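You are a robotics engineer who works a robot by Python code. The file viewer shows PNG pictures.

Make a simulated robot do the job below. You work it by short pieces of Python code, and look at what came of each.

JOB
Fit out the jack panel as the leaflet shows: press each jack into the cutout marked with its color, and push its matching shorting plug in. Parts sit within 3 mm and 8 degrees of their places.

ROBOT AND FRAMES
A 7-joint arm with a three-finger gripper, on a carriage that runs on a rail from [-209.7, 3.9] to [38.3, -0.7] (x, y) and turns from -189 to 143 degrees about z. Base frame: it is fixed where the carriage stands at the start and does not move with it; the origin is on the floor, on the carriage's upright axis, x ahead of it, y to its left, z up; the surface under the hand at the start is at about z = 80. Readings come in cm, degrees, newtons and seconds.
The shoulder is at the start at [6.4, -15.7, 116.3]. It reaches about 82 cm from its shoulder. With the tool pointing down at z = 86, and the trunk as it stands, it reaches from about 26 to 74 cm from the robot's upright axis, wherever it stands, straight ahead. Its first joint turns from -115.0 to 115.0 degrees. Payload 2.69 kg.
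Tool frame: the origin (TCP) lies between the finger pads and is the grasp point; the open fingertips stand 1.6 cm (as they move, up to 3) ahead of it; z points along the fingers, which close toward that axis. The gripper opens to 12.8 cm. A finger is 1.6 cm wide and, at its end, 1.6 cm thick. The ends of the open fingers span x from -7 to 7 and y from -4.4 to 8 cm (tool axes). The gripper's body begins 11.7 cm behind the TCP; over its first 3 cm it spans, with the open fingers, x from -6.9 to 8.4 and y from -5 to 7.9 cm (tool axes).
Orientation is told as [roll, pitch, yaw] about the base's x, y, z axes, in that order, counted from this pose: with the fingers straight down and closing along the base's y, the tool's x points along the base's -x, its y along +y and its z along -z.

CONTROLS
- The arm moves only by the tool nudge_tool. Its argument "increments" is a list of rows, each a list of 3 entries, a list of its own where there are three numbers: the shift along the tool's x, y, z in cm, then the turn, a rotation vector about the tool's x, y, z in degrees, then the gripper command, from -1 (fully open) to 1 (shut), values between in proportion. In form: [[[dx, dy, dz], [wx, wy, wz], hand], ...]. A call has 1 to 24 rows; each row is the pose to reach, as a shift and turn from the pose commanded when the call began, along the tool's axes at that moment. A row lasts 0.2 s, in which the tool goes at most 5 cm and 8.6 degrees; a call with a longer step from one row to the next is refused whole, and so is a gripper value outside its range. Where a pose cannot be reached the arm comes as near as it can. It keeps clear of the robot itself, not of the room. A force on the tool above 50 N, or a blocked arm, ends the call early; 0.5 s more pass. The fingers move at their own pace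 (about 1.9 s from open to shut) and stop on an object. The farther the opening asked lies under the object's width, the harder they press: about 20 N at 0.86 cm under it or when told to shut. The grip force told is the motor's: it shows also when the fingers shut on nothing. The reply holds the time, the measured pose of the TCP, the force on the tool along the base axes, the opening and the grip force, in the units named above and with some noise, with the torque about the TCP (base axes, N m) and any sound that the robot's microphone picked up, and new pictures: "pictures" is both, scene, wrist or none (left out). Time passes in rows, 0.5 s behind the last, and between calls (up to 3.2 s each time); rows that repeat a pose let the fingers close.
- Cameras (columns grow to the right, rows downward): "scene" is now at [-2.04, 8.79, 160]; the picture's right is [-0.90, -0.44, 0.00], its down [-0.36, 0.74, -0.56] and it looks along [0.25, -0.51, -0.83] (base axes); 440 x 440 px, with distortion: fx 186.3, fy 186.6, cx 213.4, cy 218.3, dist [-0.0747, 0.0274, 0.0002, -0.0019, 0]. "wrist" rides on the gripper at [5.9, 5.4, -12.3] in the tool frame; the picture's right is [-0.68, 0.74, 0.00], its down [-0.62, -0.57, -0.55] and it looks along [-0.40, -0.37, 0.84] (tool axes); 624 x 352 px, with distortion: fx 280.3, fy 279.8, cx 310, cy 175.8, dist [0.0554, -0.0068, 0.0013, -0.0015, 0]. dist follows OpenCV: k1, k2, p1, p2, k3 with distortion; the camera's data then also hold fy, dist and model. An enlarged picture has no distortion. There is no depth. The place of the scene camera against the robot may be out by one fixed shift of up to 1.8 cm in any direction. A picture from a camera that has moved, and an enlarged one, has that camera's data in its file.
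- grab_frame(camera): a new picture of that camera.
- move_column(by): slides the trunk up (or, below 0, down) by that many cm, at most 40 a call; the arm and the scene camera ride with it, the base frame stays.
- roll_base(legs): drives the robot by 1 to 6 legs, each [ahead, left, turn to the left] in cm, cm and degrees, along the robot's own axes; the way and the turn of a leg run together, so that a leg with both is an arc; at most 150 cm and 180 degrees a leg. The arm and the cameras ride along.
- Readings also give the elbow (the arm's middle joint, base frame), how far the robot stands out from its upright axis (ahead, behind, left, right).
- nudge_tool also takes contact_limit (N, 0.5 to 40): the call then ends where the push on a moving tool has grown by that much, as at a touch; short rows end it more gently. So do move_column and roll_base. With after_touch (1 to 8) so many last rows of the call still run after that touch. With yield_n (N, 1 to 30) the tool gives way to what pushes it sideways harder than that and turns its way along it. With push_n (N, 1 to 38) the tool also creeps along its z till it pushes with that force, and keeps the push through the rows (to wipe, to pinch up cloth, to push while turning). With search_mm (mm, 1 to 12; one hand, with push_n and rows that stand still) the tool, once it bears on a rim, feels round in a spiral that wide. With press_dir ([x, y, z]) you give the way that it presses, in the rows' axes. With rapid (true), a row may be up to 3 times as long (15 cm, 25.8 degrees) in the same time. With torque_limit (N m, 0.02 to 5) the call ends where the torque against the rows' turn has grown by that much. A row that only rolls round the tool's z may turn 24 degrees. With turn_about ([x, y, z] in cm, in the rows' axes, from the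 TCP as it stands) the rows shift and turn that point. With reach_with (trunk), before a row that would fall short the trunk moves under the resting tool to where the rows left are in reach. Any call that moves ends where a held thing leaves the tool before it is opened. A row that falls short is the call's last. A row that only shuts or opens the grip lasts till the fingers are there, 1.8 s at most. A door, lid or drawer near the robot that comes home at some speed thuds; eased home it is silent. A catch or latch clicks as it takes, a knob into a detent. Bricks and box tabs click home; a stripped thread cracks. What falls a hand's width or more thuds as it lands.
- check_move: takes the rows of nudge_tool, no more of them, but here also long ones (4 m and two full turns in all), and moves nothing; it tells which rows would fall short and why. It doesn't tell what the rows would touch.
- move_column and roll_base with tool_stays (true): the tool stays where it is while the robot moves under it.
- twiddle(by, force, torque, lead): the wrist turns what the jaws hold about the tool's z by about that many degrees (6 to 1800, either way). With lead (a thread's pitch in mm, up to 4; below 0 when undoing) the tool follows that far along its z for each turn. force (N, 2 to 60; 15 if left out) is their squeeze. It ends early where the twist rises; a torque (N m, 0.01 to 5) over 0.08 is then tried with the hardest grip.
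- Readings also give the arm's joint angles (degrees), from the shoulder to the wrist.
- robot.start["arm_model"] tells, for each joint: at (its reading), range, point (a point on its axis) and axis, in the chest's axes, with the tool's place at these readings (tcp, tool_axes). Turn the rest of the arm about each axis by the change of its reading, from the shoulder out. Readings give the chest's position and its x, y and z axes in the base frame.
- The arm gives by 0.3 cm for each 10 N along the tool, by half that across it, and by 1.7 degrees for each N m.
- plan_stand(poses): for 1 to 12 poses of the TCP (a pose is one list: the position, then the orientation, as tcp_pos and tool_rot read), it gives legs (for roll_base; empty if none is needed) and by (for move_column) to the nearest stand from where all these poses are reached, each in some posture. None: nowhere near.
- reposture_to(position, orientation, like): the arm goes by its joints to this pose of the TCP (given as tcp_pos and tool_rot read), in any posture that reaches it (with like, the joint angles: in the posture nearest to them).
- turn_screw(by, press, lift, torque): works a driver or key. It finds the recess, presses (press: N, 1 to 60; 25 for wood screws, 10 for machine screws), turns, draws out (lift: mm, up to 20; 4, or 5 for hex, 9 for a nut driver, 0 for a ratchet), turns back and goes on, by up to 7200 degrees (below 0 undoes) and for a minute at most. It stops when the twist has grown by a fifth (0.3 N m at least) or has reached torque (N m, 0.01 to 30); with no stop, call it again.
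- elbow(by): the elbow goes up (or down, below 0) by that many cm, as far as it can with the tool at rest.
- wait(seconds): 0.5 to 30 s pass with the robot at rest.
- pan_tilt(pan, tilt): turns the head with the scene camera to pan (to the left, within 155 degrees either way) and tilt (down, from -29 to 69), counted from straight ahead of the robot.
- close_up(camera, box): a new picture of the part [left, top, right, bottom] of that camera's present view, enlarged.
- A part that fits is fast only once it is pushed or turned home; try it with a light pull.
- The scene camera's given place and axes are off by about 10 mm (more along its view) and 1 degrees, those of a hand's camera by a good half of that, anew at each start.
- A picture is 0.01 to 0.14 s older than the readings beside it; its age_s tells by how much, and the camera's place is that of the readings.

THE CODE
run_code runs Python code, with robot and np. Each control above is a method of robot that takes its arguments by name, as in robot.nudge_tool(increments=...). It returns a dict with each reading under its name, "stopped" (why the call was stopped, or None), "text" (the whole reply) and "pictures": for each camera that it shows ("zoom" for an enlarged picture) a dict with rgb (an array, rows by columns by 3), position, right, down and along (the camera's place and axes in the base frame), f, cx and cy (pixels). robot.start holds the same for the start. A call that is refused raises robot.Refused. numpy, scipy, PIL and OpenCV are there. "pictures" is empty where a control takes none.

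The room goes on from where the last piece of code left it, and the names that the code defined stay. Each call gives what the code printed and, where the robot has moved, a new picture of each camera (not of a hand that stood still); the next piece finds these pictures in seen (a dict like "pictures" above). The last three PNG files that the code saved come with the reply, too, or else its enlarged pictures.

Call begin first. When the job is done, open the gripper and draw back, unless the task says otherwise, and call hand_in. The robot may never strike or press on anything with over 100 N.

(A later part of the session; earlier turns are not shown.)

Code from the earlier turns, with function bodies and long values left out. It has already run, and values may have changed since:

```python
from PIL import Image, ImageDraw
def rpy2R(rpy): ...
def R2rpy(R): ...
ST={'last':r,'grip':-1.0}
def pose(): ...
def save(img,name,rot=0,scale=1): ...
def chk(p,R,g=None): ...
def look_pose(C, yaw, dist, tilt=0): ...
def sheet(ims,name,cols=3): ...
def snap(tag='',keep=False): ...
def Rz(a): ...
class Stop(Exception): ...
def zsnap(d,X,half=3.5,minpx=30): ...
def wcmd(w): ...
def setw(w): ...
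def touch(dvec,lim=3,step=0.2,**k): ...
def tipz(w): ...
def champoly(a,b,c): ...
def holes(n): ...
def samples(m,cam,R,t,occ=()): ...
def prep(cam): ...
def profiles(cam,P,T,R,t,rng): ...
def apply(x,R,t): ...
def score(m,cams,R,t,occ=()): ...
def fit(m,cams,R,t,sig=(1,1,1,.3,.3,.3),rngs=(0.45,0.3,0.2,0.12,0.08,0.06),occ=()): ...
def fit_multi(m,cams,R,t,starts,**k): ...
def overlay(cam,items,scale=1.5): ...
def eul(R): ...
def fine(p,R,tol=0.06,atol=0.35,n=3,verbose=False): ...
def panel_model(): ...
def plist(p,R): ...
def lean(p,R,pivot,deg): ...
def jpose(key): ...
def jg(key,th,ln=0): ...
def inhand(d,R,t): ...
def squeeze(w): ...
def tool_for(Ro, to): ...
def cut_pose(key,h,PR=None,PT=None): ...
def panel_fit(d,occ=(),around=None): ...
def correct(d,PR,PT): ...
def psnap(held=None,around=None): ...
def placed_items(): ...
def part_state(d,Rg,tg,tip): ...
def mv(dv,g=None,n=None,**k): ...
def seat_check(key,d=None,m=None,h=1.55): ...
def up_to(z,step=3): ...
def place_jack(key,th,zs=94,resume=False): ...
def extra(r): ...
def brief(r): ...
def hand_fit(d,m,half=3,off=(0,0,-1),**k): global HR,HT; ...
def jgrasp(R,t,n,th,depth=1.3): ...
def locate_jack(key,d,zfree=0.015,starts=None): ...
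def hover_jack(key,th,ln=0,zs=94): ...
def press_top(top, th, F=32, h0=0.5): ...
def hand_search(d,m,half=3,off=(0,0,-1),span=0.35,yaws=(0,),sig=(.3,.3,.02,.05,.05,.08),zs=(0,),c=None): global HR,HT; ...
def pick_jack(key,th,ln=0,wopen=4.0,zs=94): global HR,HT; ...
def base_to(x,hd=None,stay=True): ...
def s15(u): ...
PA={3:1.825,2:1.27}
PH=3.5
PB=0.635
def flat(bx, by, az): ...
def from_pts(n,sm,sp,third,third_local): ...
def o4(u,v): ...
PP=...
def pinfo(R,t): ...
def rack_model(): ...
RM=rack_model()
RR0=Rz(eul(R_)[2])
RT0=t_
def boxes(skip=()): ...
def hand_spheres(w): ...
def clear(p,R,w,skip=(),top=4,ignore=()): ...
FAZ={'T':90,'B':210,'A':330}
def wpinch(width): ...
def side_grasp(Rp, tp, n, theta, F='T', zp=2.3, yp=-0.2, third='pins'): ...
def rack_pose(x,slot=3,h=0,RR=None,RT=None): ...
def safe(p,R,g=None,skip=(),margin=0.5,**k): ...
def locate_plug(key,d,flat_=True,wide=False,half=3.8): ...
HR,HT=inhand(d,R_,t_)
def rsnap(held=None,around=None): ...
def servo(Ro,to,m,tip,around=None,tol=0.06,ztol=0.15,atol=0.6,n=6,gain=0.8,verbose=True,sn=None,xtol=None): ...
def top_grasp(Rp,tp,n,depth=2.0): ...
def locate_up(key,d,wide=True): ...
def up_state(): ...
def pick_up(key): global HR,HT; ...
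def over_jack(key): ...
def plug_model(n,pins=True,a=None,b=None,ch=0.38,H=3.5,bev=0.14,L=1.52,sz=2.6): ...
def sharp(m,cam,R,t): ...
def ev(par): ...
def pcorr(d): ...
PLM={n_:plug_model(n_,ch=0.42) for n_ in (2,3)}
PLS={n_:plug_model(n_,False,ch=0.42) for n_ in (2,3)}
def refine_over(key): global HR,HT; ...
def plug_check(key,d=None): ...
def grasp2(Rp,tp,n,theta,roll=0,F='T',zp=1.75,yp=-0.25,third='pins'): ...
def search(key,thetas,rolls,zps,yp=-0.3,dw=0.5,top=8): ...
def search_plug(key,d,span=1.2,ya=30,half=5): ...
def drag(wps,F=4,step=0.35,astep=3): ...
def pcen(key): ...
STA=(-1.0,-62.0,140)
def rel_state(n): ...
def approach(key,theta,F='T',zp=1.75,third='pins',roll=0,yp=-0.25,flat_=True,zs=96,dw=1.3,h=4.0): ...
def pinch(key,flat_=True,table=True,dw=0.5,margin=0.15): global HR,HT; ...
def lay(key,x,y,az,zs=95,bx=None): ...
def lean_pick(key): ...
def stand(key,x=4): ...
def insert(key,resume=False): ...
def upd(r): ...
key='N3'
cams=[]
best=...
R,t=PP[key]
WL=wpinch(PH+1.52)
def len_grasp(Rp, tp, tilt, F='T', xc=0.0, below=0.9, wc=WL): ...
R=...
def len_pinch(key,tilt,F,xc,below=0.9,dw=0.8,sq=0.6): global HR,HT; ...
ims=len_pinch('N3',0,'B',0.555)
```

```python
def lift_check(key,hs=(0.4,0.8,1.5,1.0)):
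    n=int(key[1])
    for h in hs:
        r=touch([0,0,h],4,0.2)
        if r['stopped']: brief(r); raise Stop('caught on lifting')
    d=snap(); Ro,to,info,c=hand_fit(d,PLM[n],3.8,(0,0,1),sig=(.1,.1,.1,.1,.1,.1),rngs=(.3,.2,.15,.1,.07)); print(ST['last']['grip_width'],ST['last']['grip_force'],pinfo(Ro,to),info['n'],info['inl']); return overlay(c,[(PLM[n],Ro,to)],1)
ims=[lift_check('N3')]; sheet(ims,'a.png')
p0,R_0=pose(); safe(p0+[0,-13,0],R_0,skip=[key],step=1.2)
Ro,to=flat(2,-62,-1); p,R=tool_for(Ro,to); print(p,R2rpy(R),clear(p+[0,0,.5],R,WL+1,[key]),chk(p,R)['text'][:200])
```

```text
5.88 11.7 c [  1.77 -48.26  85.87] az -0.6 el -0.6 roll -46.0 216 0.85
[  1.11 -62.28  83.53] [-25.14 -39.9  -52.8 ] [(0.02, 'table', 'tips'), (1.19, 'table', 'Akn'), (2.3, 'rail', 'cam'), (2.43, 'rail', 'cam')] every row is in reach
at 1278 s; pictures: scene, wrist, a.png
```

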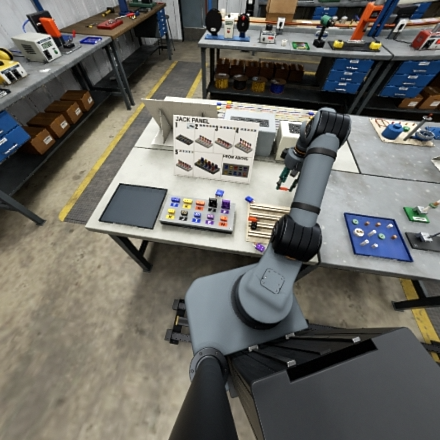

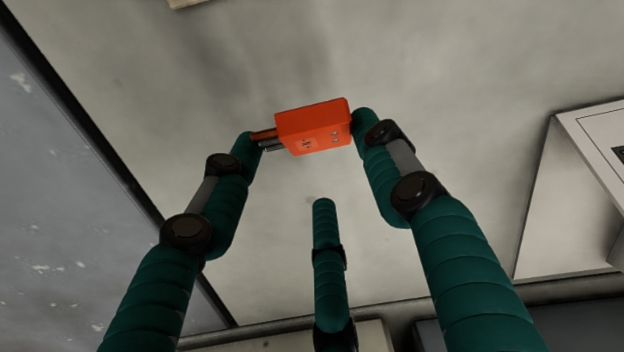

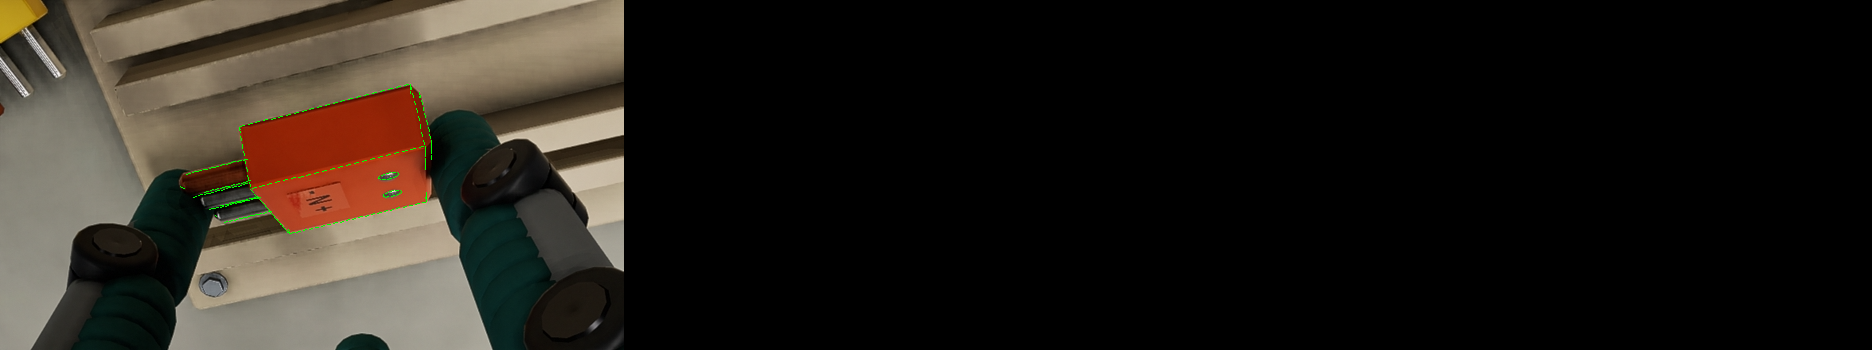

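```python
def lay_len(key,x,y,az,roll=15):
    Ro,to=flat(x,y,az); Rr=Ro@Rz(roll)
    if Rr[2,0]>0: Rr=Ro@Rz(-roll)
    p,R=tool_for(Rr,to); p0,_=pose(); safe([p[0],p[1],max(p0[2],p[2]+3)],R,skip=[key],step=1.2,astep=3); safe(p+[0,0,1.3],R,skip=[key],step=1)
    r=touch([0,0,-1.5],2.5,0.1); d=snap(); print('laid',part_state(d,Ro,to,[0,0,0]),bool(r['stopped']))
    mv([0,0,0.15]); setw(WL+0.4); setw(WL+1.2); ST['holding']=False; mv([0,0,4]); PP[key]=(Ro,to)
    p,R=grasp2(Ro,to,int(key[1]),0,0,'T',1.75); yaw=R2rpy(pose()[1])[2]; safe([x,y,91],rpy2R([0,0,yaw]))
    d=snap(); return search_plug(key,d,1.2,20)[2]
im=lay_len('N3',2,-62,-1); save(im,'a.png')
for F in 'TAB':
    for third in ('pins','back'): print(F,third,R2rpy(grasp2(*PP[key],3,0,0,F,1.75,-.25,third)[1]),R2rpy(grasp2(*flat(*STA),3,0,0,F,1.75,-.25,third)[1]))
print(ST['last']['joint angles'],ST['last']['tool_rot'])
```

```text
laid (array([ 0.14, -0.59, -0.12]), array([ 0.03, -0.  , 14.79])) True
N3 c [  1.83 -62.1   80.7 ] az -0.9 el 0.0 roll -0.0 280 0.77 7.58
T pins [ 0.    0.   89.14] [   0.    0. -130.]
T back [  0.     0.   -90.86] [ 0.  0. 50.]
A pins [  0.     0.   -30.86] [  0.   0. 110.]
A back [  0.     0.   149.14] [  0.   0. -70.]
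B pins [   0.      0.   -150.86] [  0.   0. -10.]
B back [ 0.    0.   29.14] [  0.   0. 170.]
[48.4, -16.2, 42.6, 85.0, -16.5, 60.8, -57.6] [-0.4, -0.2, -58.8]
at 1289 s; pictures: scene, wrist, a.png
```

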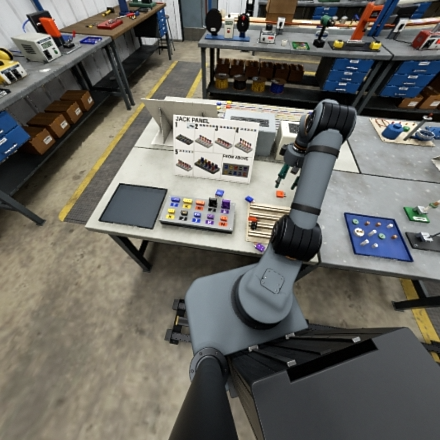

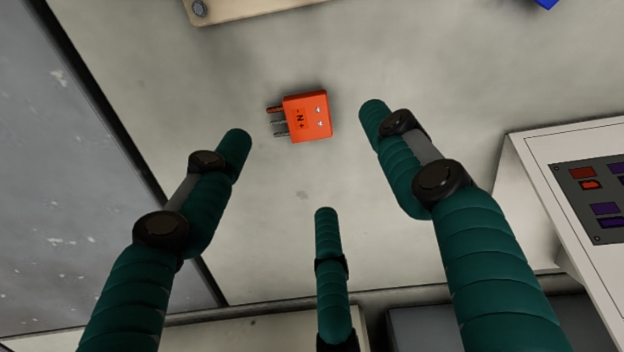

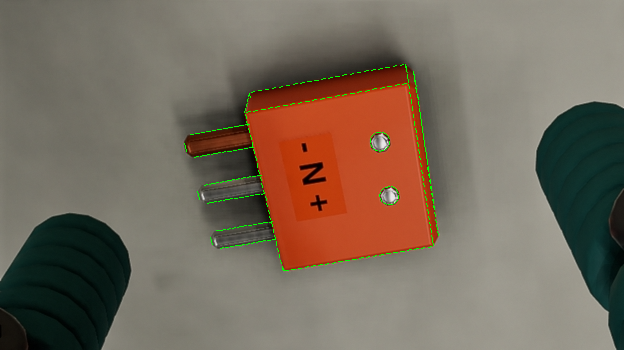

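```python
def top_grasp(Rp,tp,n,depth=2.1):
    yaw=np.degrees(np.arctan2(Rp[1,0],Rp[0,0])); top=tp+Rp[:,2]*PH
    return top+Rz(yaw)@[1.3 if n==3 else 0.8,0,0]+[0,0,-depth+tipz(1.7)],rpy2R([0,0,yaw-90])
def over_jack(key):
    n=int(key[1]); w0=ST['last']['grip_width']; up_to(96,1.0)
    d=snap(); Ro,to,info,c=hand_fit(d,PLM[n],3.2,(0,0,1.8),sig=(.1,.1,.03,.04,.04,.06),rngs=(.25,.15,.1,.07)); print('lifted',ST['last']['grip_width'],up_state(),info['n'],info['inl'])
    if info['n']<30 or info['inl']<0.65: save(overlay(c,[(PLM[n],Ro,to)]),'a.png'); raise Stop('check the grip')
    p,R=tool_for(*cut_pose(key,1.55+1.52+2.0)); safe([p[0],p[1],96],R,skip=[key],step=1.5); safe(p,R,skip=[key],step=1)
    d=psnap(PLM[n],cut_pose(key,0)[1]); Ro,to,info,c=hand_fit(d,PLM[n],3.2,(0,0,1.5),sig=(.1,.1,.015,.02,.02,.04),rngs=(.15,.1,.07,.06)); print('over jack',ST['last']['grip_width'],up_state(),info['n'],info['inl'],d['corr'])
    if info['n']<30 or info['inl']<0.65 or abs(ST['last']['grip_width']-w0)>0.12: save(overlay(c,[(PLM[n],Ro,to)]),'a.png'); raise Stop('check the grip')
def lay(key,x,y,az,zs=89):
    n=int(key[1]); wc=wpinch(2*PA[n]); up_to(zs,1.2); Ro,to=flat(x,y,az); p,R=tool_for(Ro,to)
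    safe([p[0],p[1],max(zs,pose()[0][2])],R,skip=[key],astep=5,step=1.8); safe(p+[0,0,1.0],R,skip=[key],step=1.2)
    r=touch([0,0,-1.6],2.5,0.1); d=snap(); print('laid',part_state(d,Ro,to,[0,0,0]),bool(r['stopped']))
    setw(wc+0.4); setw(wc+1.0); ST['holding']=False; mv([0,0,3]); PP[key]=(Ro,to)
    d=snap(); return [locate_plug(key,d,wide=True)[2]]
ims=[approach('N3',0,'B')]; ims+=pinch('N3'); ims+=lay('N3',*STA); sheet(ims,'a.png'); ims+=lean_pick('N3'); sheet(ims,'a.png')
```

```text
N3 c [  1.86 -62.16  80.71] az -1.0 el -0.0 roll 0.0 263 0.87 7.23
N3 c [  1.85 -62.16  80.71] az -0.9 el -0.0 roll 0.0 267 0.84 7.23
over plan [ 0.09  0.11 -0.16] True
N3 c [  1.82 -62.18  80.71] az -1.0 el -0.0 roll -0.0 259 0.86 7.39
before shift [ 0.13 -0.17 -0.12] rot [0.03 0.03 0.02]
grip 4.41 18.2
4.41 18.9 shift [ 0.06 -0.16 -0.16] rot [-0.77 -0.27  0.54] 222 0.81
laid (array([-0.03,  0.06, -0.07]), array([-0.11, -0.22, -0.02])) True
N3 c [ -0.98 -62.08  80.71] az 140.1 el 0.0 roll -0.0 264 0.83 7.24
N3 c [ -1.1  -62.05  80.71] az 140.3 el -0.0 roll -0.0 147 0.93 7.61
N3 c [ -1.08 -62.01  80.7 ] az 140.3 el 0.0 roll 0.0 210 0.79 7.43
over plan [-0.02 -0.01  0.22] True
N3 c [ -1.  -62.1  80.7] az 140.6 el 0.0 roll 0.0 211 0.74 7.34
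before shift [-0.    0.21 -0.13] rot [-0.15 -0.15  0.19]
grip 4.29 20.1
4.29 20.1 shift [-0.05  0.23 -0.15] rot [2.06 0.92 1.08] 189 0.86
at 1363 s; pictures: scene, wrist, a.png
```

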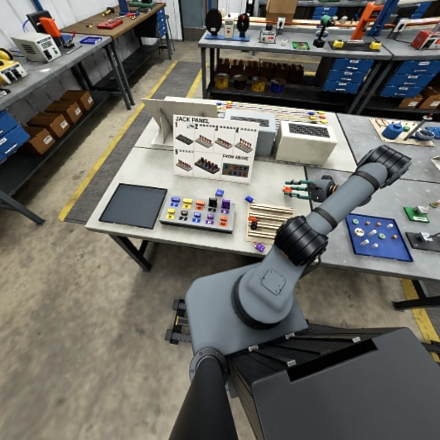

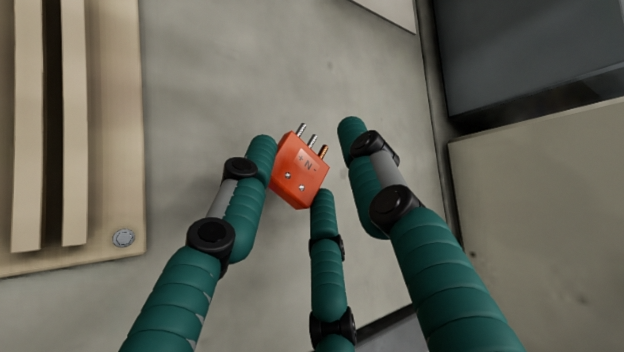

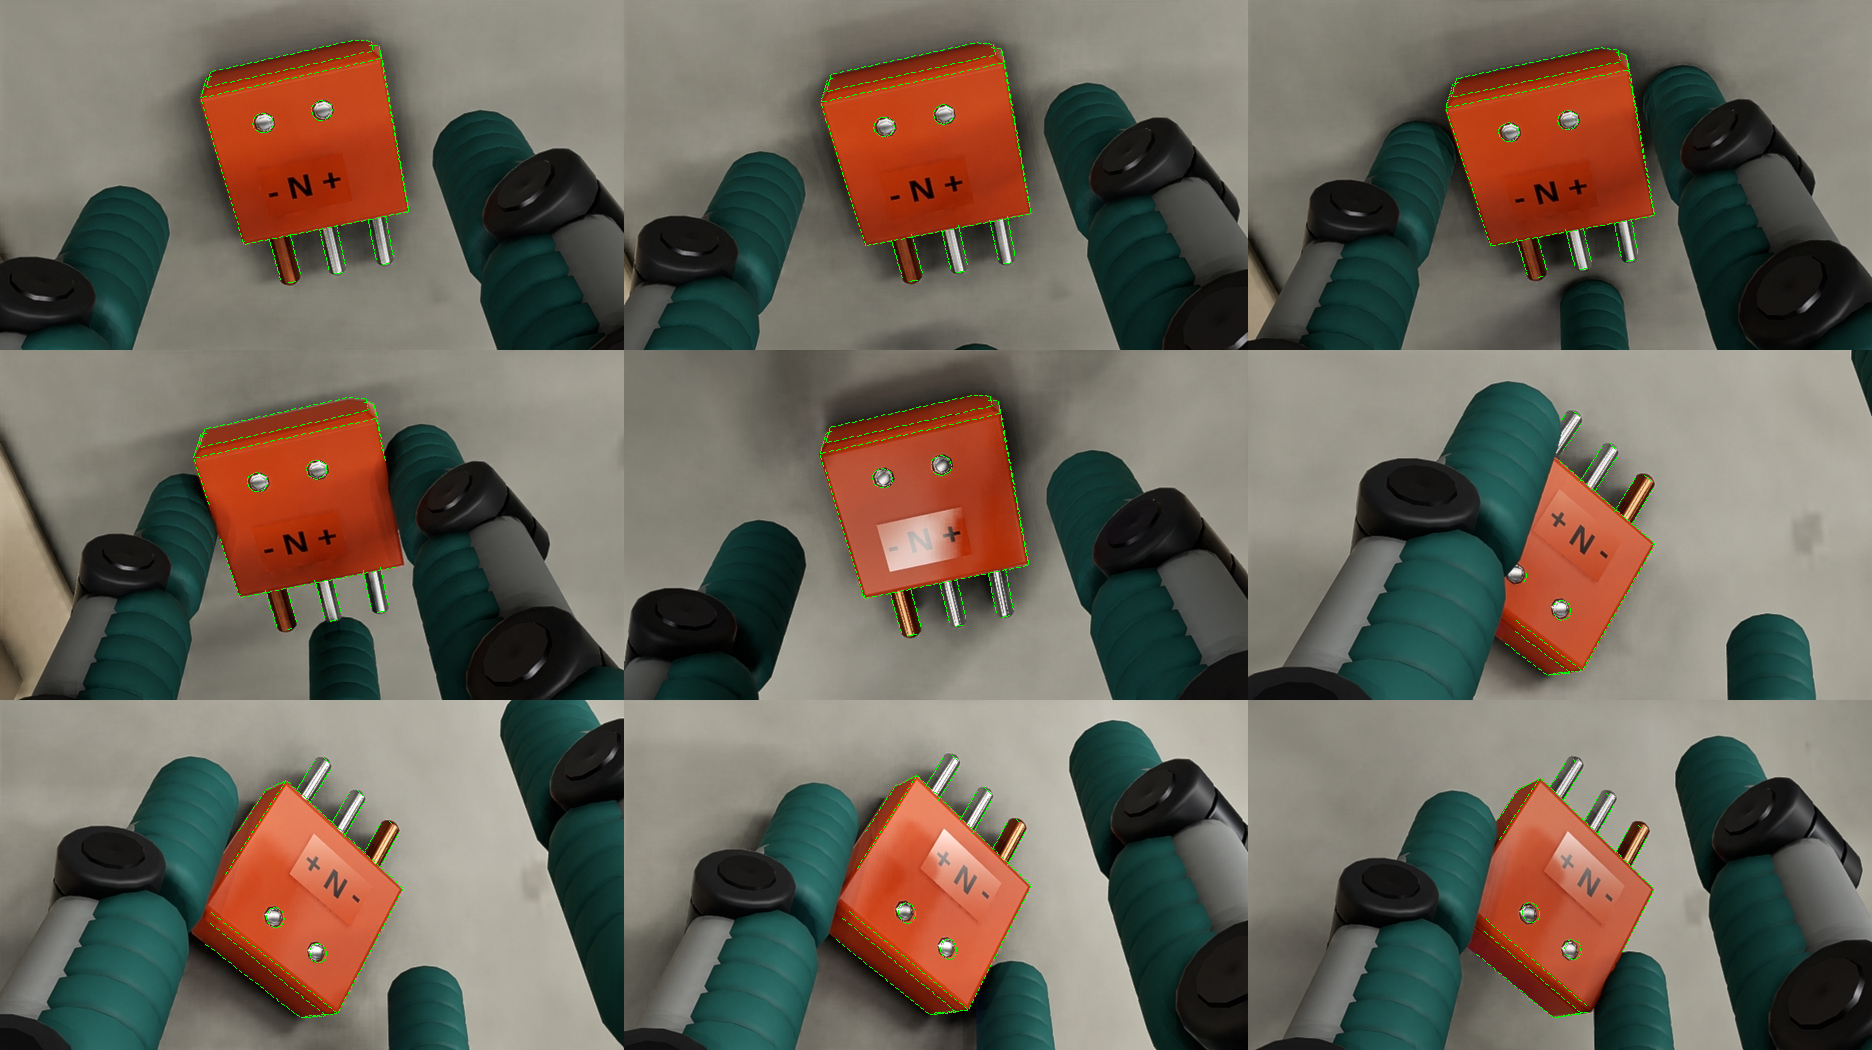

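```python
ims=stand('N3'); sheet(ims,'a.png'); ims+=pick_up('N3'); sheet(ims,'a.png'); ims+=insert('N3'); sheet(ims,'a.png'); print(ST['last']['joint angles'])
```

```text
over rack shift [-0.04  0.23 -0.16] rot [-0.06  0.55  1.38] 183 0.97 [-0.   0.1  0.1]
servo 2 err [ 0.11  0.01 -0.  ] rot [ 0.08  0.11 -0.15]
in rack [-0.1   0.07 -0.01] [-0.56  0.03  0.19] 0.99
N3 [  3.68 -51.15  82.41] [-0.53  0.14 -2.26] 229 0.76 7.28
N3 [  3.66 -51.14  82.41] [-0.17  0.01 -2.97] 177 0.85 7.51
N3 [  3.64 -51.13  82.41] [-0.23  0.   -2.99] 179 0.82 7.49
N3 [  3.67 -51.14  82.41] [-0.2   0.03 -2.98] 181 0.78 7.55
before [-0.02 -1.28  4.16] [-0.4   0.22  0.05]
  1.55 18.3 [-0.02 -1.25  4.16] [-0.24  1.1   0.19] 59 0.92
  1.53 17.5 [-0.04 -1.24  4.16] [-0.18  1.16  1.03] 60 0.83
lifted 1.53 [-0.05 -1.23  4.16] [-0.33  1.11  1.46] 56 0.93
over jack 1.59 [-0.06 -1.24  4.16] [-0.39  1.25  1.53] 61 0.85 [ 0.07  0.03 -0.1 ]
in hand [-0.02 -1.23  4.13] [-0.35  1.21  0.59] {'n': 64, 'inl': 0.84, 'sd': array([0.03, 0.01, 0.05, 0.27, 0.55, 0.83])}
jack [0.03 0.   0.  ] [-0.   -0.   -2.16] 143 0.89
servo 3 err [ 0. -0.  0.] rot [-0.18  0.23 -0.17]
 first push [-0.05 -0.03 -0.47] [ 0.18 -0.21  0.2 ] [-0.08, 0.56, 3.2] False
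   ## 1443.5 heard: snap
 second push [ 0.   -0.03  0.08] [ 0.29 -0.2   0.19] [0.5, 1.97, 2.93] True
t 1454.4 pos [41.14, -47.58, 91.82] rot [0.3, -0.2, -121.4] F [0.5, -1.0, 5.2] T [-0.04, -0.02, 0.0] w 0.35 0.3 stop stopped in row 19: the force on the tool changed by as much as was ask
N3 plug offset [0.02 0.01 0.09] [-0.15 -0.25 -0.63] 260 0.87
[9.1, -25.7, 24.0, 111.9, -13.5, 51.0, 56.8]
at 1457 s; pictures: scene, wrist, a.png
```

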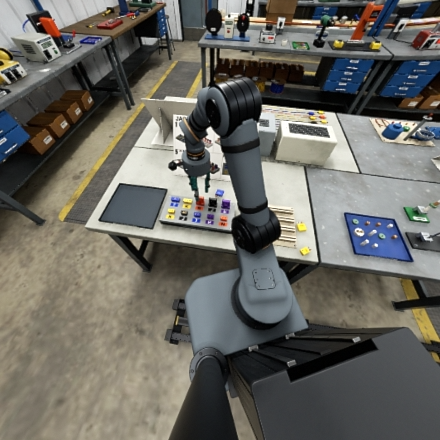

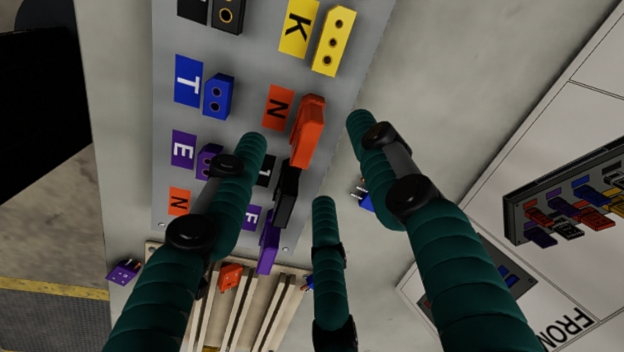

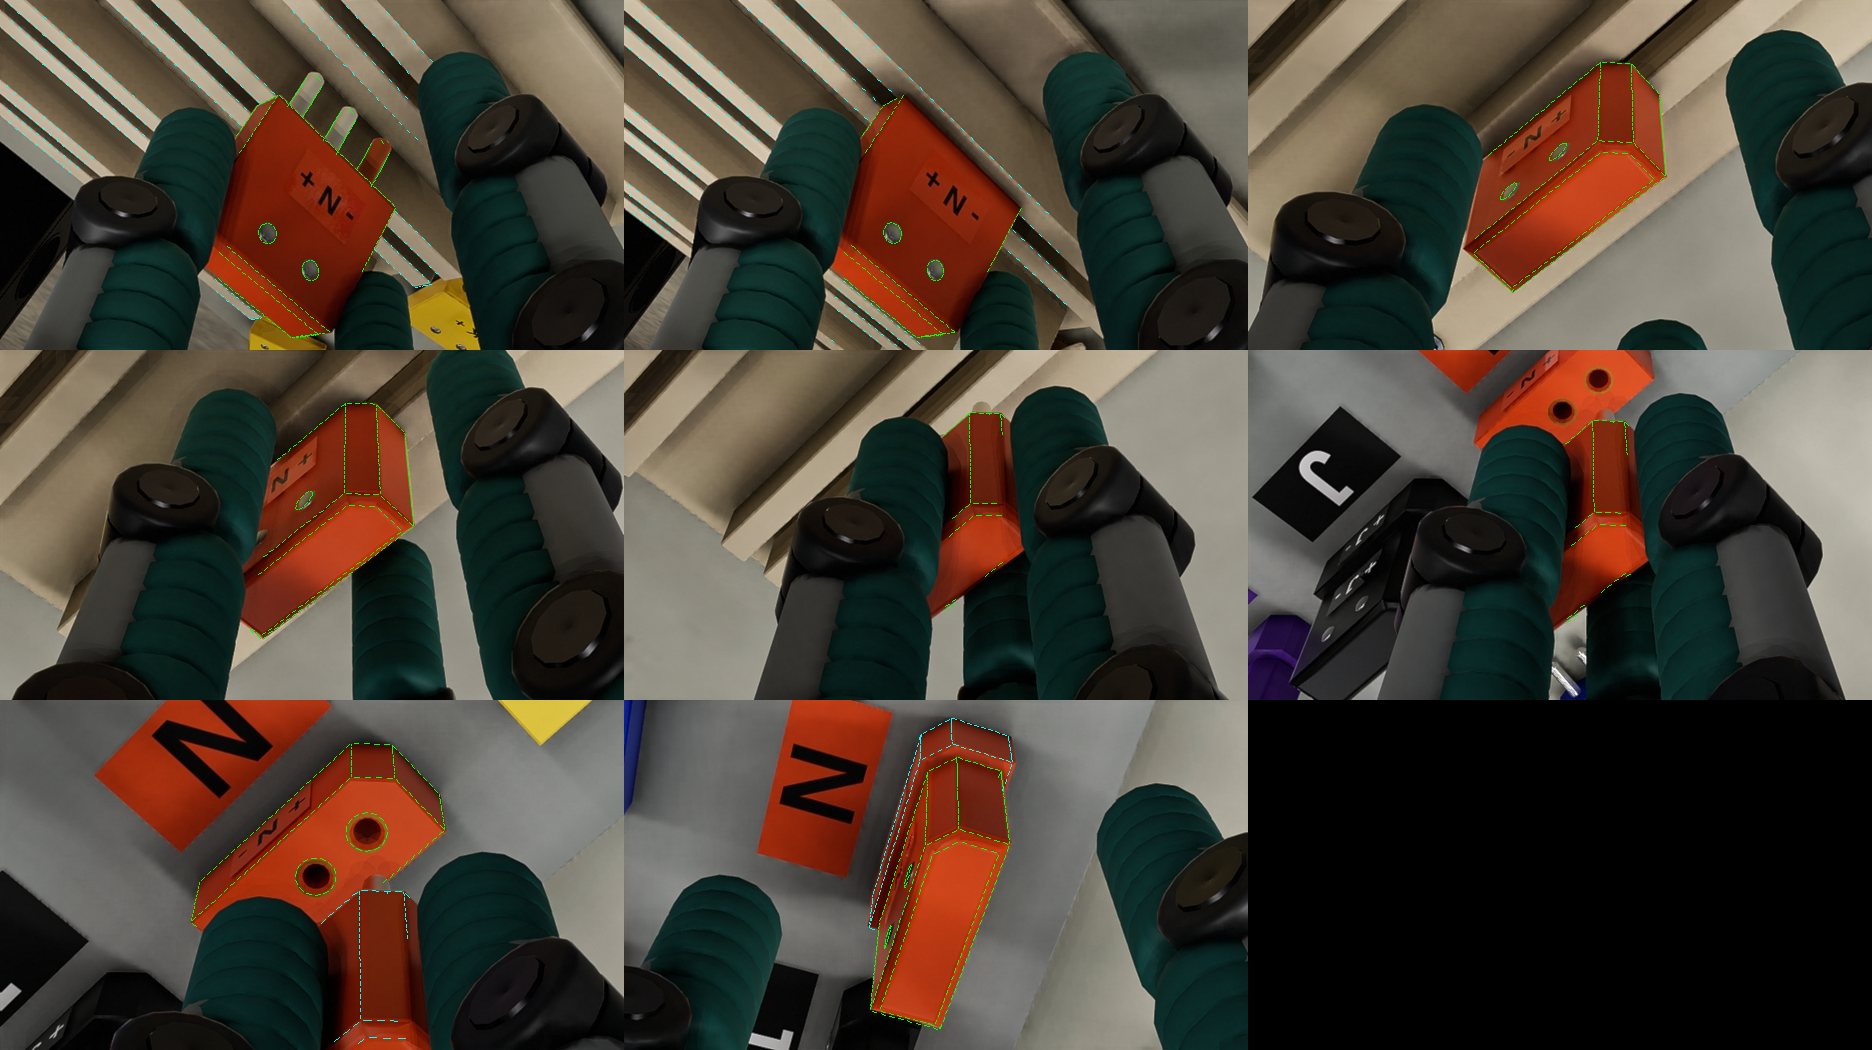

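```python
def slide(key,wps,yaw,F=5):
    ST['key']=key; cc,az=pcen(key); up_to(96); R=rpy2R([0,0,yaw]); safe([cc[0],cc[1],96],R,g=wcmd(6)); safe([cc[0],cc[1],90],R)
    d=snap(); ims=[locate_plug(key,d,wide=True)[2]]; cc,az=pcen(key)
    setw(1.2); safe([cc[0],cc[1],85.3],R,skip=[key]); fine(np.array([cc[0],cc[1],84.7]),R,tol=0.15,atol=1,n=2)
    r=touch([0,0,-1.5],2.5,0.1); drag(wps,F=F)
    mv([0,0,6]); setw(6); PP[key]=flat(cc[0]+wps[-1][0],cc[1]+wps[-1][1],az+wps[-1][2]*0.75)
    d=snap(); ims.append(search_plug(key,d,1.0,25)[2]); return ims
ims=slide('K3',[[-1.2,0,10],[-1.8,-1.0,35]],-110); sheet(ims,'a.png',2)
p,R=grasp2(*PP['K3'],3,55,0,'T',2.3,-0.3); print(clear(p,R,5.8,['K3']),chk(p,R)['text'])
```

```text
K3 c [ -7.13 -43.09  80.71] az 103.4 el -0.0 roll -0.1 266 0.93 7.81
pressing [-0.59, 0.17, 4.2]
t 1473.4 pos [-8.98, -44.06, 83.94] rot [0.0, 0.2, -75.2] F [0.1, 1.4, 5.8] T [0.02, -0.04, 0.01] w 1.22 0.0 stop 
K3 c [ -8.81 -43.93  80.71] az 133.9 el -0.1 roll -0.0 264 0.86 7.7
[(-0.12, 'table', 'tips'), (0.74, 'table', 'Bkn'), (1.81, 'plate', 'Atip'), (2.71, 'rail', 'Atip')] every row is in reach
at 1476 s; pictures: scene, wrist, a.png
```

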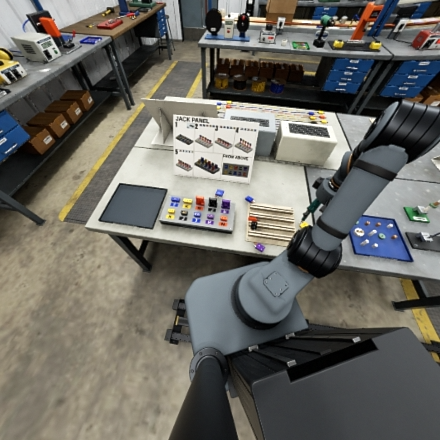

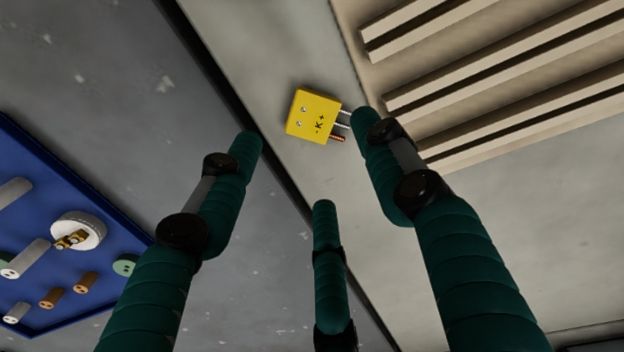

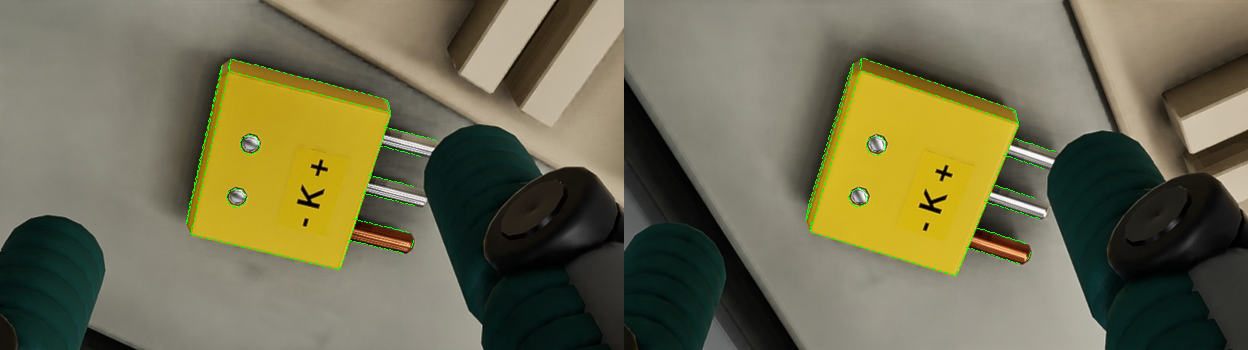

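```python
ims=lean_pick('K3'); sheet(ims,'a.png'); print(ST['last']['joint angles'])
p0,R_0=pose(); safe([p0[0],p0[1],90],R_0,skip=['K3'],step=1.2); safe([-3,-58,91],R_0,skip=['K3'],step=1.8)
ims+=stand('K3'); sheet(ims,'a.png')
```

```text
K3 c [ -8.94 -43.78  80.7 ] az 133.7 el 0.0 roll -0.0 164 0.92 7.79
K3 c [ -8.89 -43.89  80.7 ] az 133.9 el 0.0 roll 0.0 209 0.84 7.39
over plan [ 0.04 -0.07  0.09] True
K3 c [ -8.89 -43.78  80.7 ] az 134.0 el -0.0 roll 0.0 224 0.73 7.4
before shift [0.11 0.08 0.14] rot [-0.25 -0.05 -0.22]
grip 4.27 19.9
4.27 20.0 shift [-0.    0.12  0.06] rot [-0.4   0.22  0.1 ] 196 0.87
[87.1, -1.4, 53.4, 119.6, 49.9, 66.9, -100.6]
over rack shift [0.01 0.1  0.04] rot [-1.33  0.34  0.58] 188 0.89 [-0.03  0.15  0.09]
servo 3 err [ 0.04 -0.04 -0.04] rot [0.22 0.05 0.03]
in rack [-0.06  0.04  1.47] [0.85 0.52 0.7 ] 0.99
servo 4 err [ 0.01 -0.04  0.02] rot [-0.42 -0.46 -0.18]
in rack [-0.02  0.08  1.45] [0.35 0.36 0.32] 0.99
servo 5 err [-0.   -0.04 -0.01] rot [-0.37 -0.39 -0.38]
in rack [ 0.02 -0.06  1.45] [0.79 0.48 0.37] 0.99
Traceback (most recent call last):
  File "code99", line 3, in <module>
    ims+=stand('K3'); sheet(ims,'a.png')
         ~~~~~^^^^^^
  File "code85", line 20, in stand
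    if s_[2]>0.3: sheet(ims,'a.png'); raise Stop('not in the slot')
                                      ^^^^^^^^^^^^^^^^^^^^^^^^^^^^^
Stop: not in the slot
at 1563 s; pictures: scene, wrist, a.png
```

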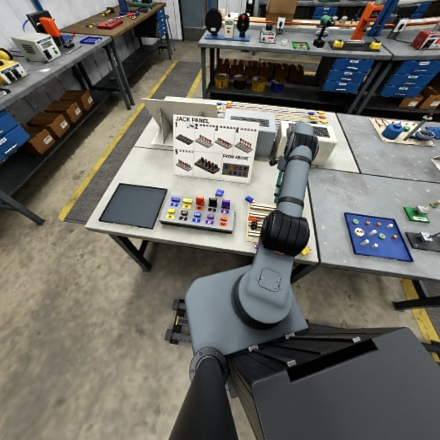

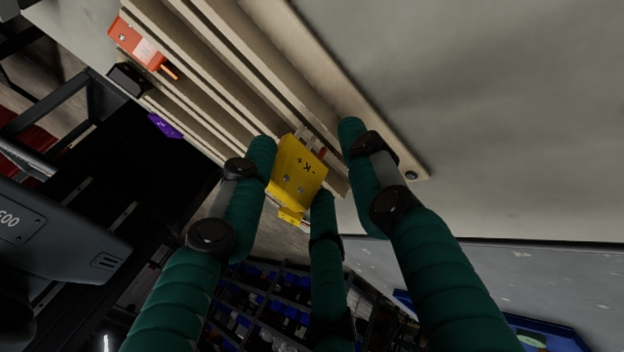

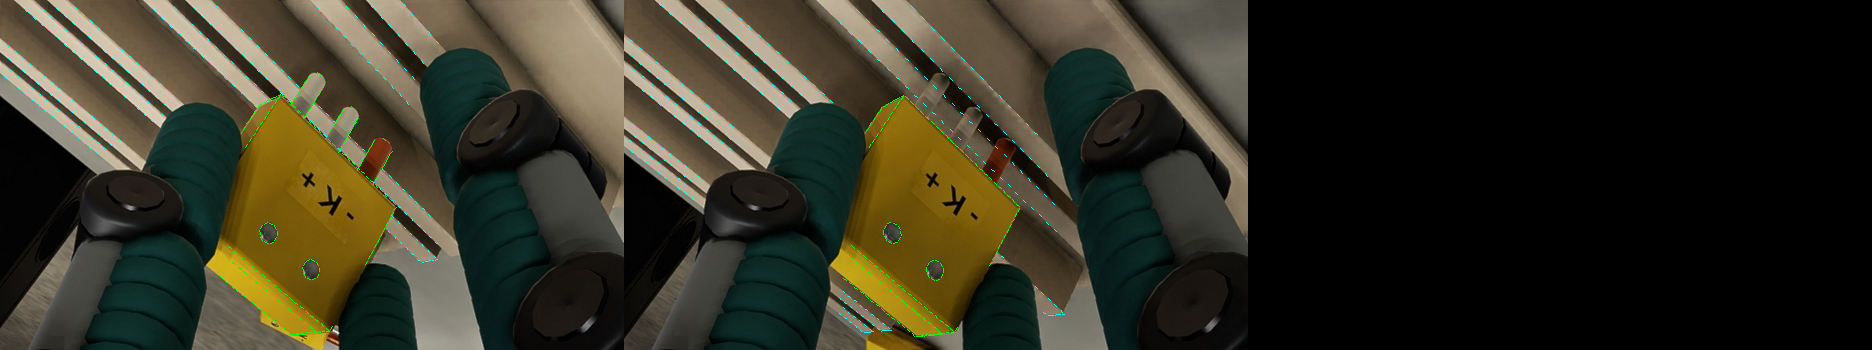

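```python
key='K3'; n=3; ar=rack_pose(4)[1]
d=rsnap(PLM[n],ar); Ro,to=d['Rt']@HR,d['pt']+d['Rt']@HT; c=zsnap(d,to+[0,0,-1.3],1.6)
print(part_state(d,*rack_pose(4,3,1.52),[0,0,-1.52]),d['corr'],d['pinfo'])
sheet([np.array(Image.fromarray(c['rgb']).resize((936,525),Image.BICUBIC)),overlay(c,[(PLM[n],Ro,to),(RM,RR0,RT0)],1.5)],'a.png',2)
```

```text
(array([-0.1 , -0.05,  0.44]), array([0.68, 0.47, 0.35])) [0.01 0.13 0.09] {'n': 1069, 'inl': 0.94, 'sd': array([0.03, 0.04, 0.02, 0.07, 0.06, 0.11])}
at 1566 s; pictures: scene, wrist, a.png
```

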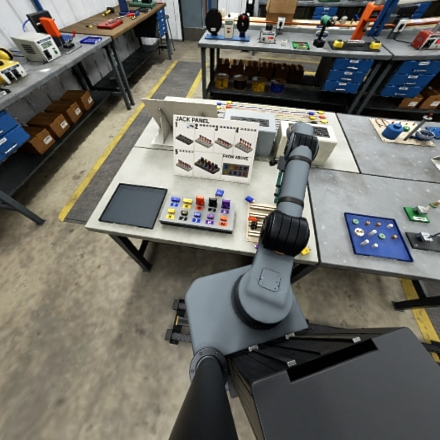

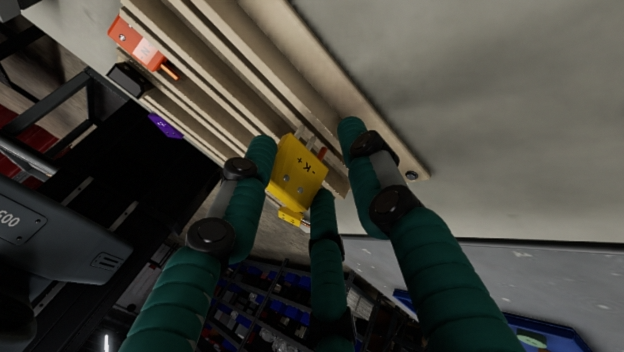

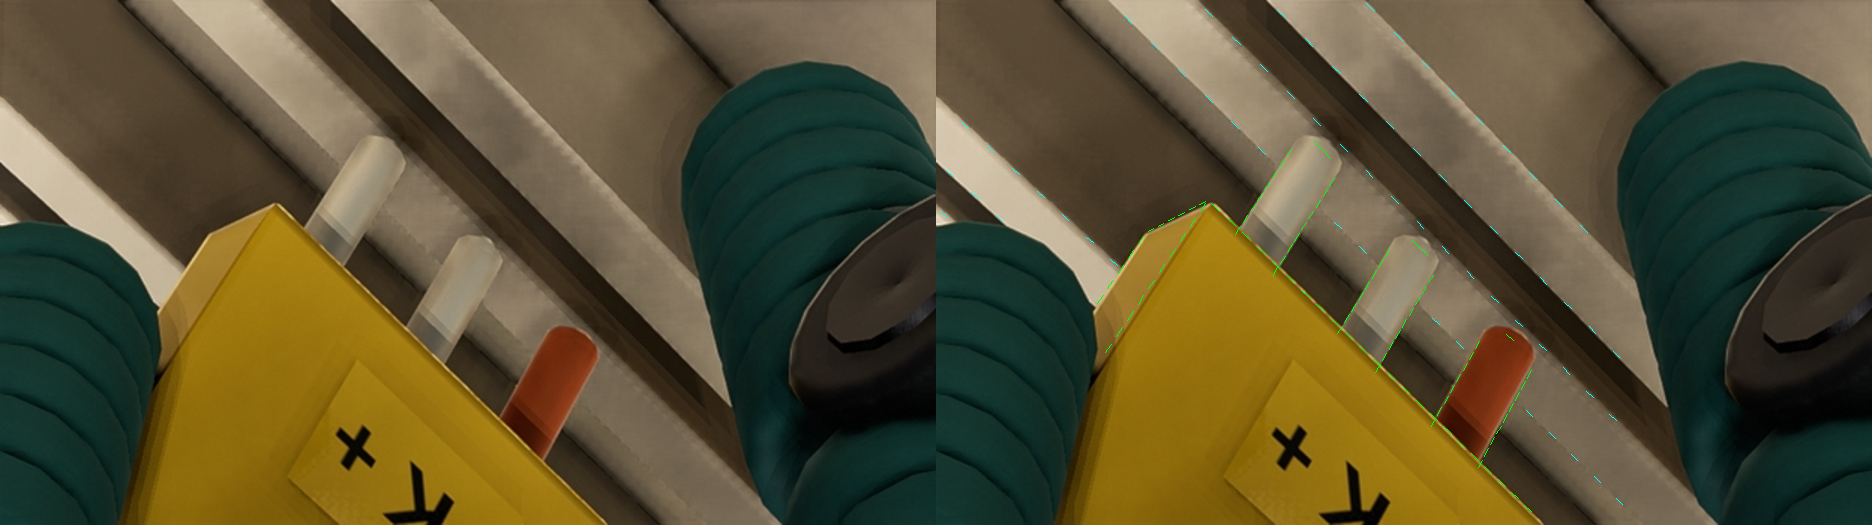

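```python
def stand(key,x=4,resume=False,dys=(0.12,0.2,0.04,0.28,-0.05)):
    n=int(key[1]); wc=wpinch(2*PA[n]); ar=rack_pose(x)[1]; ims=[]
    if not resume:
        p0,R_0=pose(); safe(p0+[0,0,max(0,92-p0[2])],R_0,skip=[key],step=1.2)
        p,R=tool_for(*rack_pose(x,3,1.52+2.0)); safe(p+[0,0,3.5],R,skip=[key],astep=4,step=1.5); safe(p,R,skip=[key],step=1.2)
        d=rsnap(PLM[n],ar); Ro,to,info,c=hand_fit(d,PLM[n],3.8,(0,0,.5),sig=(.1,.04,.1,.05,.05,.05)); print('over rack',rel_state(n),info['n'],info['inl'],d['corr']); ims=[overlay(c,[(PLM[n],Ro,to),(RM,RR0,RT0)],1)]
        if info['inl']<0.65 or info['n']<60: sheet(ims,'a.png'); raise Stop('check the grip')
    for dy in dys:
        Rg,tg=rack_pose(x,3,1.52+0.25); d,e=servo(Rg,tg+[0,dy,0],PLM[n],[0,0,-1.52],ar,sn=rsnap,xtol=0.4,atol=0.8)
        r=touch([0,0,-2.2],3,0.1)
        d=rsnap(PLM[n],ar); Ro,to,info,c=hand_fit(d,PLS[n],3.8,(0,0,.5),sig=(.1,.04,.1,.08,.08,.08)); s_,a_=part_state(d,*rack_pose(x,3,0),[0,0,0]); print('in rack',dy,s_,a_,info['inl'])
        if s_[2]<1.15: break
        mv([0,0,0.5])
    if 0.15<s_[2]<1.15:
        r=touch([0,0,-s_[2]-0.3],5,0.1); d=rsnap(PLM[n],ar); s_,a_=part_state(d,*rack_pose(x,3,0),[0,0,0]); print('in rack',s_,a_)
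    ims.append(overlay(c,[(PLS[n],Ro,to),(RM,RR0,RT0)],1))
    if s_[2]>0.3: sheet(ims,'a.png'); raise Stop('not in the slot')
    PP[key]=rack_pose(x+s_[0]); setw(wc+0.35); setw(wc+0.9); ST['holding']=False
    p0,R_0=pose(); mv(-3*R_0[:,2]+[0,0,0.5]); mv([0,0,4])
    p,R=top_grasp(*PP[key],n); safe(p+[0,0,8],R,g=wcmd(4.5)); safe(p+[0,0,3.5],R)
    d=rsnap(); ims.append(locate_up(key,d)[2]); return ims
ims=stand('K3',resume=True,dys=(0.18,0.26,0.12,0.34,-0.15)); sheet(ims,'a.png')
```

```text
servo 4 err [ 0.   -0.03 -0.01] rot [-0.67 -0.45 -0.31]
in rack 0.18 [-0.    0.15  1.45] [0.26 0.37 0.45] 0.98
servo 1 err [0.03 0.03 0.03] rot [-0.25 -0.36 -0.43]
in rack 0.26 [-0.03  0.22  1.52] [0.06 0.36 0.39] 0.99
servo 1 err [-0.07  0.02  0.02] rot [-0.06 -0.39 -0.46]
in rack 0.12 [-0.02  0.1   0.02] [0.49 0.32 0.63] 0.83
K3 [  3.79 -51.14  82.41] [-0.32  0.04 -2.35] 212 0.87 7.18
at 1607 s; pictures: scene, wrist, a.png
```

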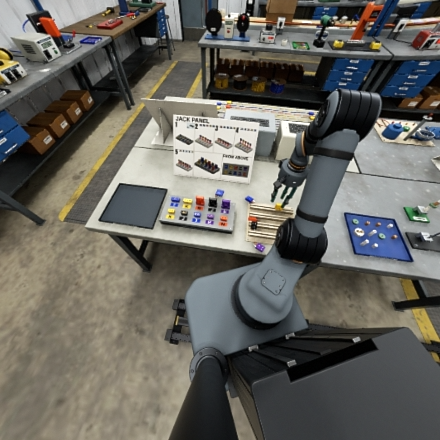

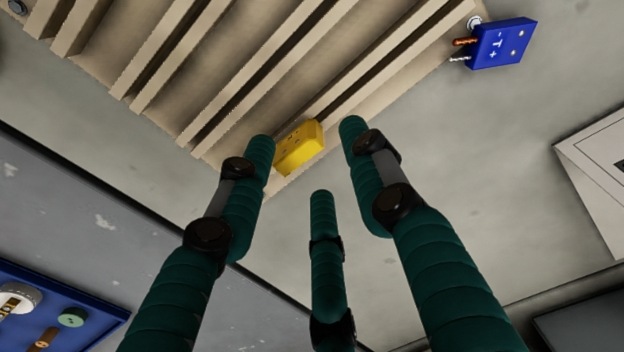

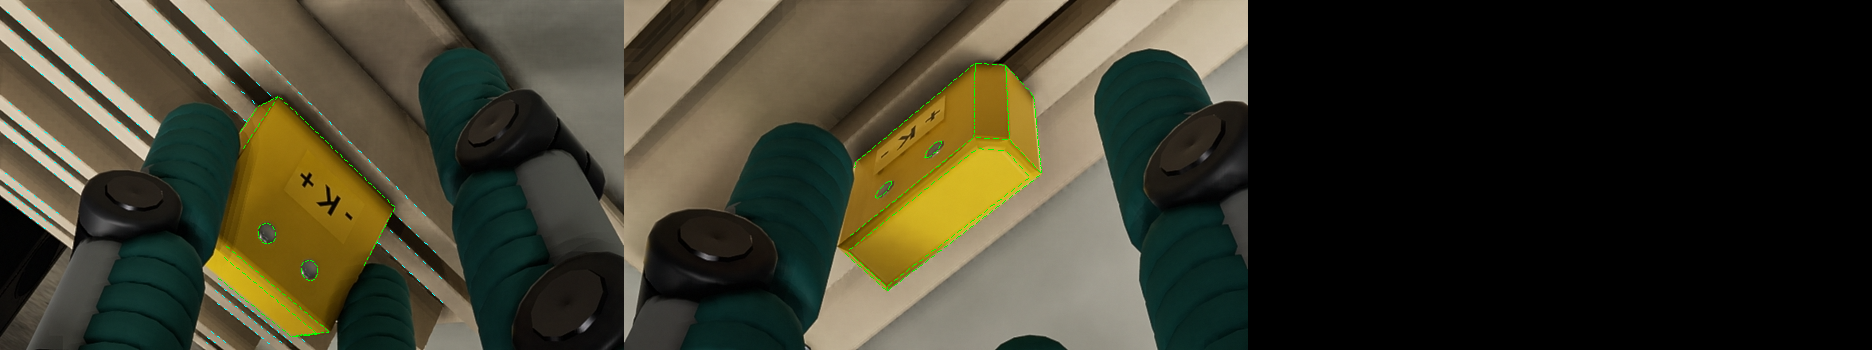

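```python
ims=pick_up('K3'); sheet(ims,'a.png'); ims+=insert('K3'); sheet(ims,'a.png'); print(ST['last']['joint angles'])
for F in 'TAB':
    p,R=grasp2(*PP['T3'],3,0,0,F,1.75,-.25,'back'); print(F,R2rpy(R),R2rpy(grasp2(*flat(*STA),3,0,0,F,1.75,-.25,'back')[1]),clear(p,R,5.8,['T3']))
```

```text
K3 [  3.76 -51.14  82.41] [-0.04  0.07 -2.  ] 180 0.79 7.41
K3 [  3.75 -51.12  82.41] [ 0.    0.09 -2.38] 177 0.88 7.31
before [ 0.01 -1.3   4.26] [0.25 0.13 0.05]
  1.57 18.1 [-0.02 -1.27  4.26] [ 0.11  0.78 -0.53] 59 0.85
  1.57 17.3 [-0.03 -1.27  4.26] [ 0.   0.5 -0.6] 61 0.87
lifted 1.55 [-0.04 -1.27  4.26] [0.07 0.67 0.13] 60 0.78
over jack 1.55 [-0.04 -1.28  4.26] [0.02 0.47 0.43] 63 0.76 [-0.02  0.03 -0.01]
in hand [-0.02 -1.27  4.25] [ 0.04  0.31 -0.04] {'n': 65, 'inl': 0.77, 'sd': array([0.03, 0.01, 0.05, 0.28, 0.55, 0.88])}
jack [ 0.02 -0.    0.  ] [-0.   -0.   -1.72] 147 0.97
servo 1 err [-0.05 -0.03  0.02] rot [-0.02  0.4  -0.28]
 first push [-0.04 -0.03 -0.64] [ 0.18 -0.16  0.32] [-2.42, 1.69, 2.27] False
   ## 1652.1 heard: snap
 second push [-0.03 -0.03  0.02] [ 0.   -0.24  0.33] [-0.74, 2.06, 11.81] False
t 1663.7 pos [47.24, -47.75, 91.89] rot [0.5, -0.3, -121.2] F [0.8, 0.3, 5.1] T [-0.01, -0.01, -0.02] w 0.44 0.1 stop stopped in row 19: the force on the tool changed by as much as was ask
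K3 plug offset [0.02 0.   0.09] [-0.16 -0.29 -0.02] 260 0.9
[9.4, -33.0, 30.6, 99.9, -15.5, 57.4, 61.7]
T [  0.   0. 169.] [ 0.  0. 50.] [(0.1, 'table', 'tips'), (2.25, 'table', 'Tkn'), (3.38, 'leaflet', 'cam'), (3.81, 'panel', 'Bkn')]
A [ 0.  0. 49.] [  0.   0. -70.] [(0.1, 'table', 'tips'), (2.25, 'table', 'Tkn'), (3.81, 'panel', 'Tkn'), (4.3, 'leaflet', 'Akn')]
B [  0.   0. -71.] [  0.   0. 170.] [(0.1, 'table', 'tips'), (2.25, 'table', 'Tkn'), (3.81, 'panel', 'Akn'), (4.3, 'leaflet', 'Bkn')]
at 1666 s; pictures: scene, wrist, a.png
```

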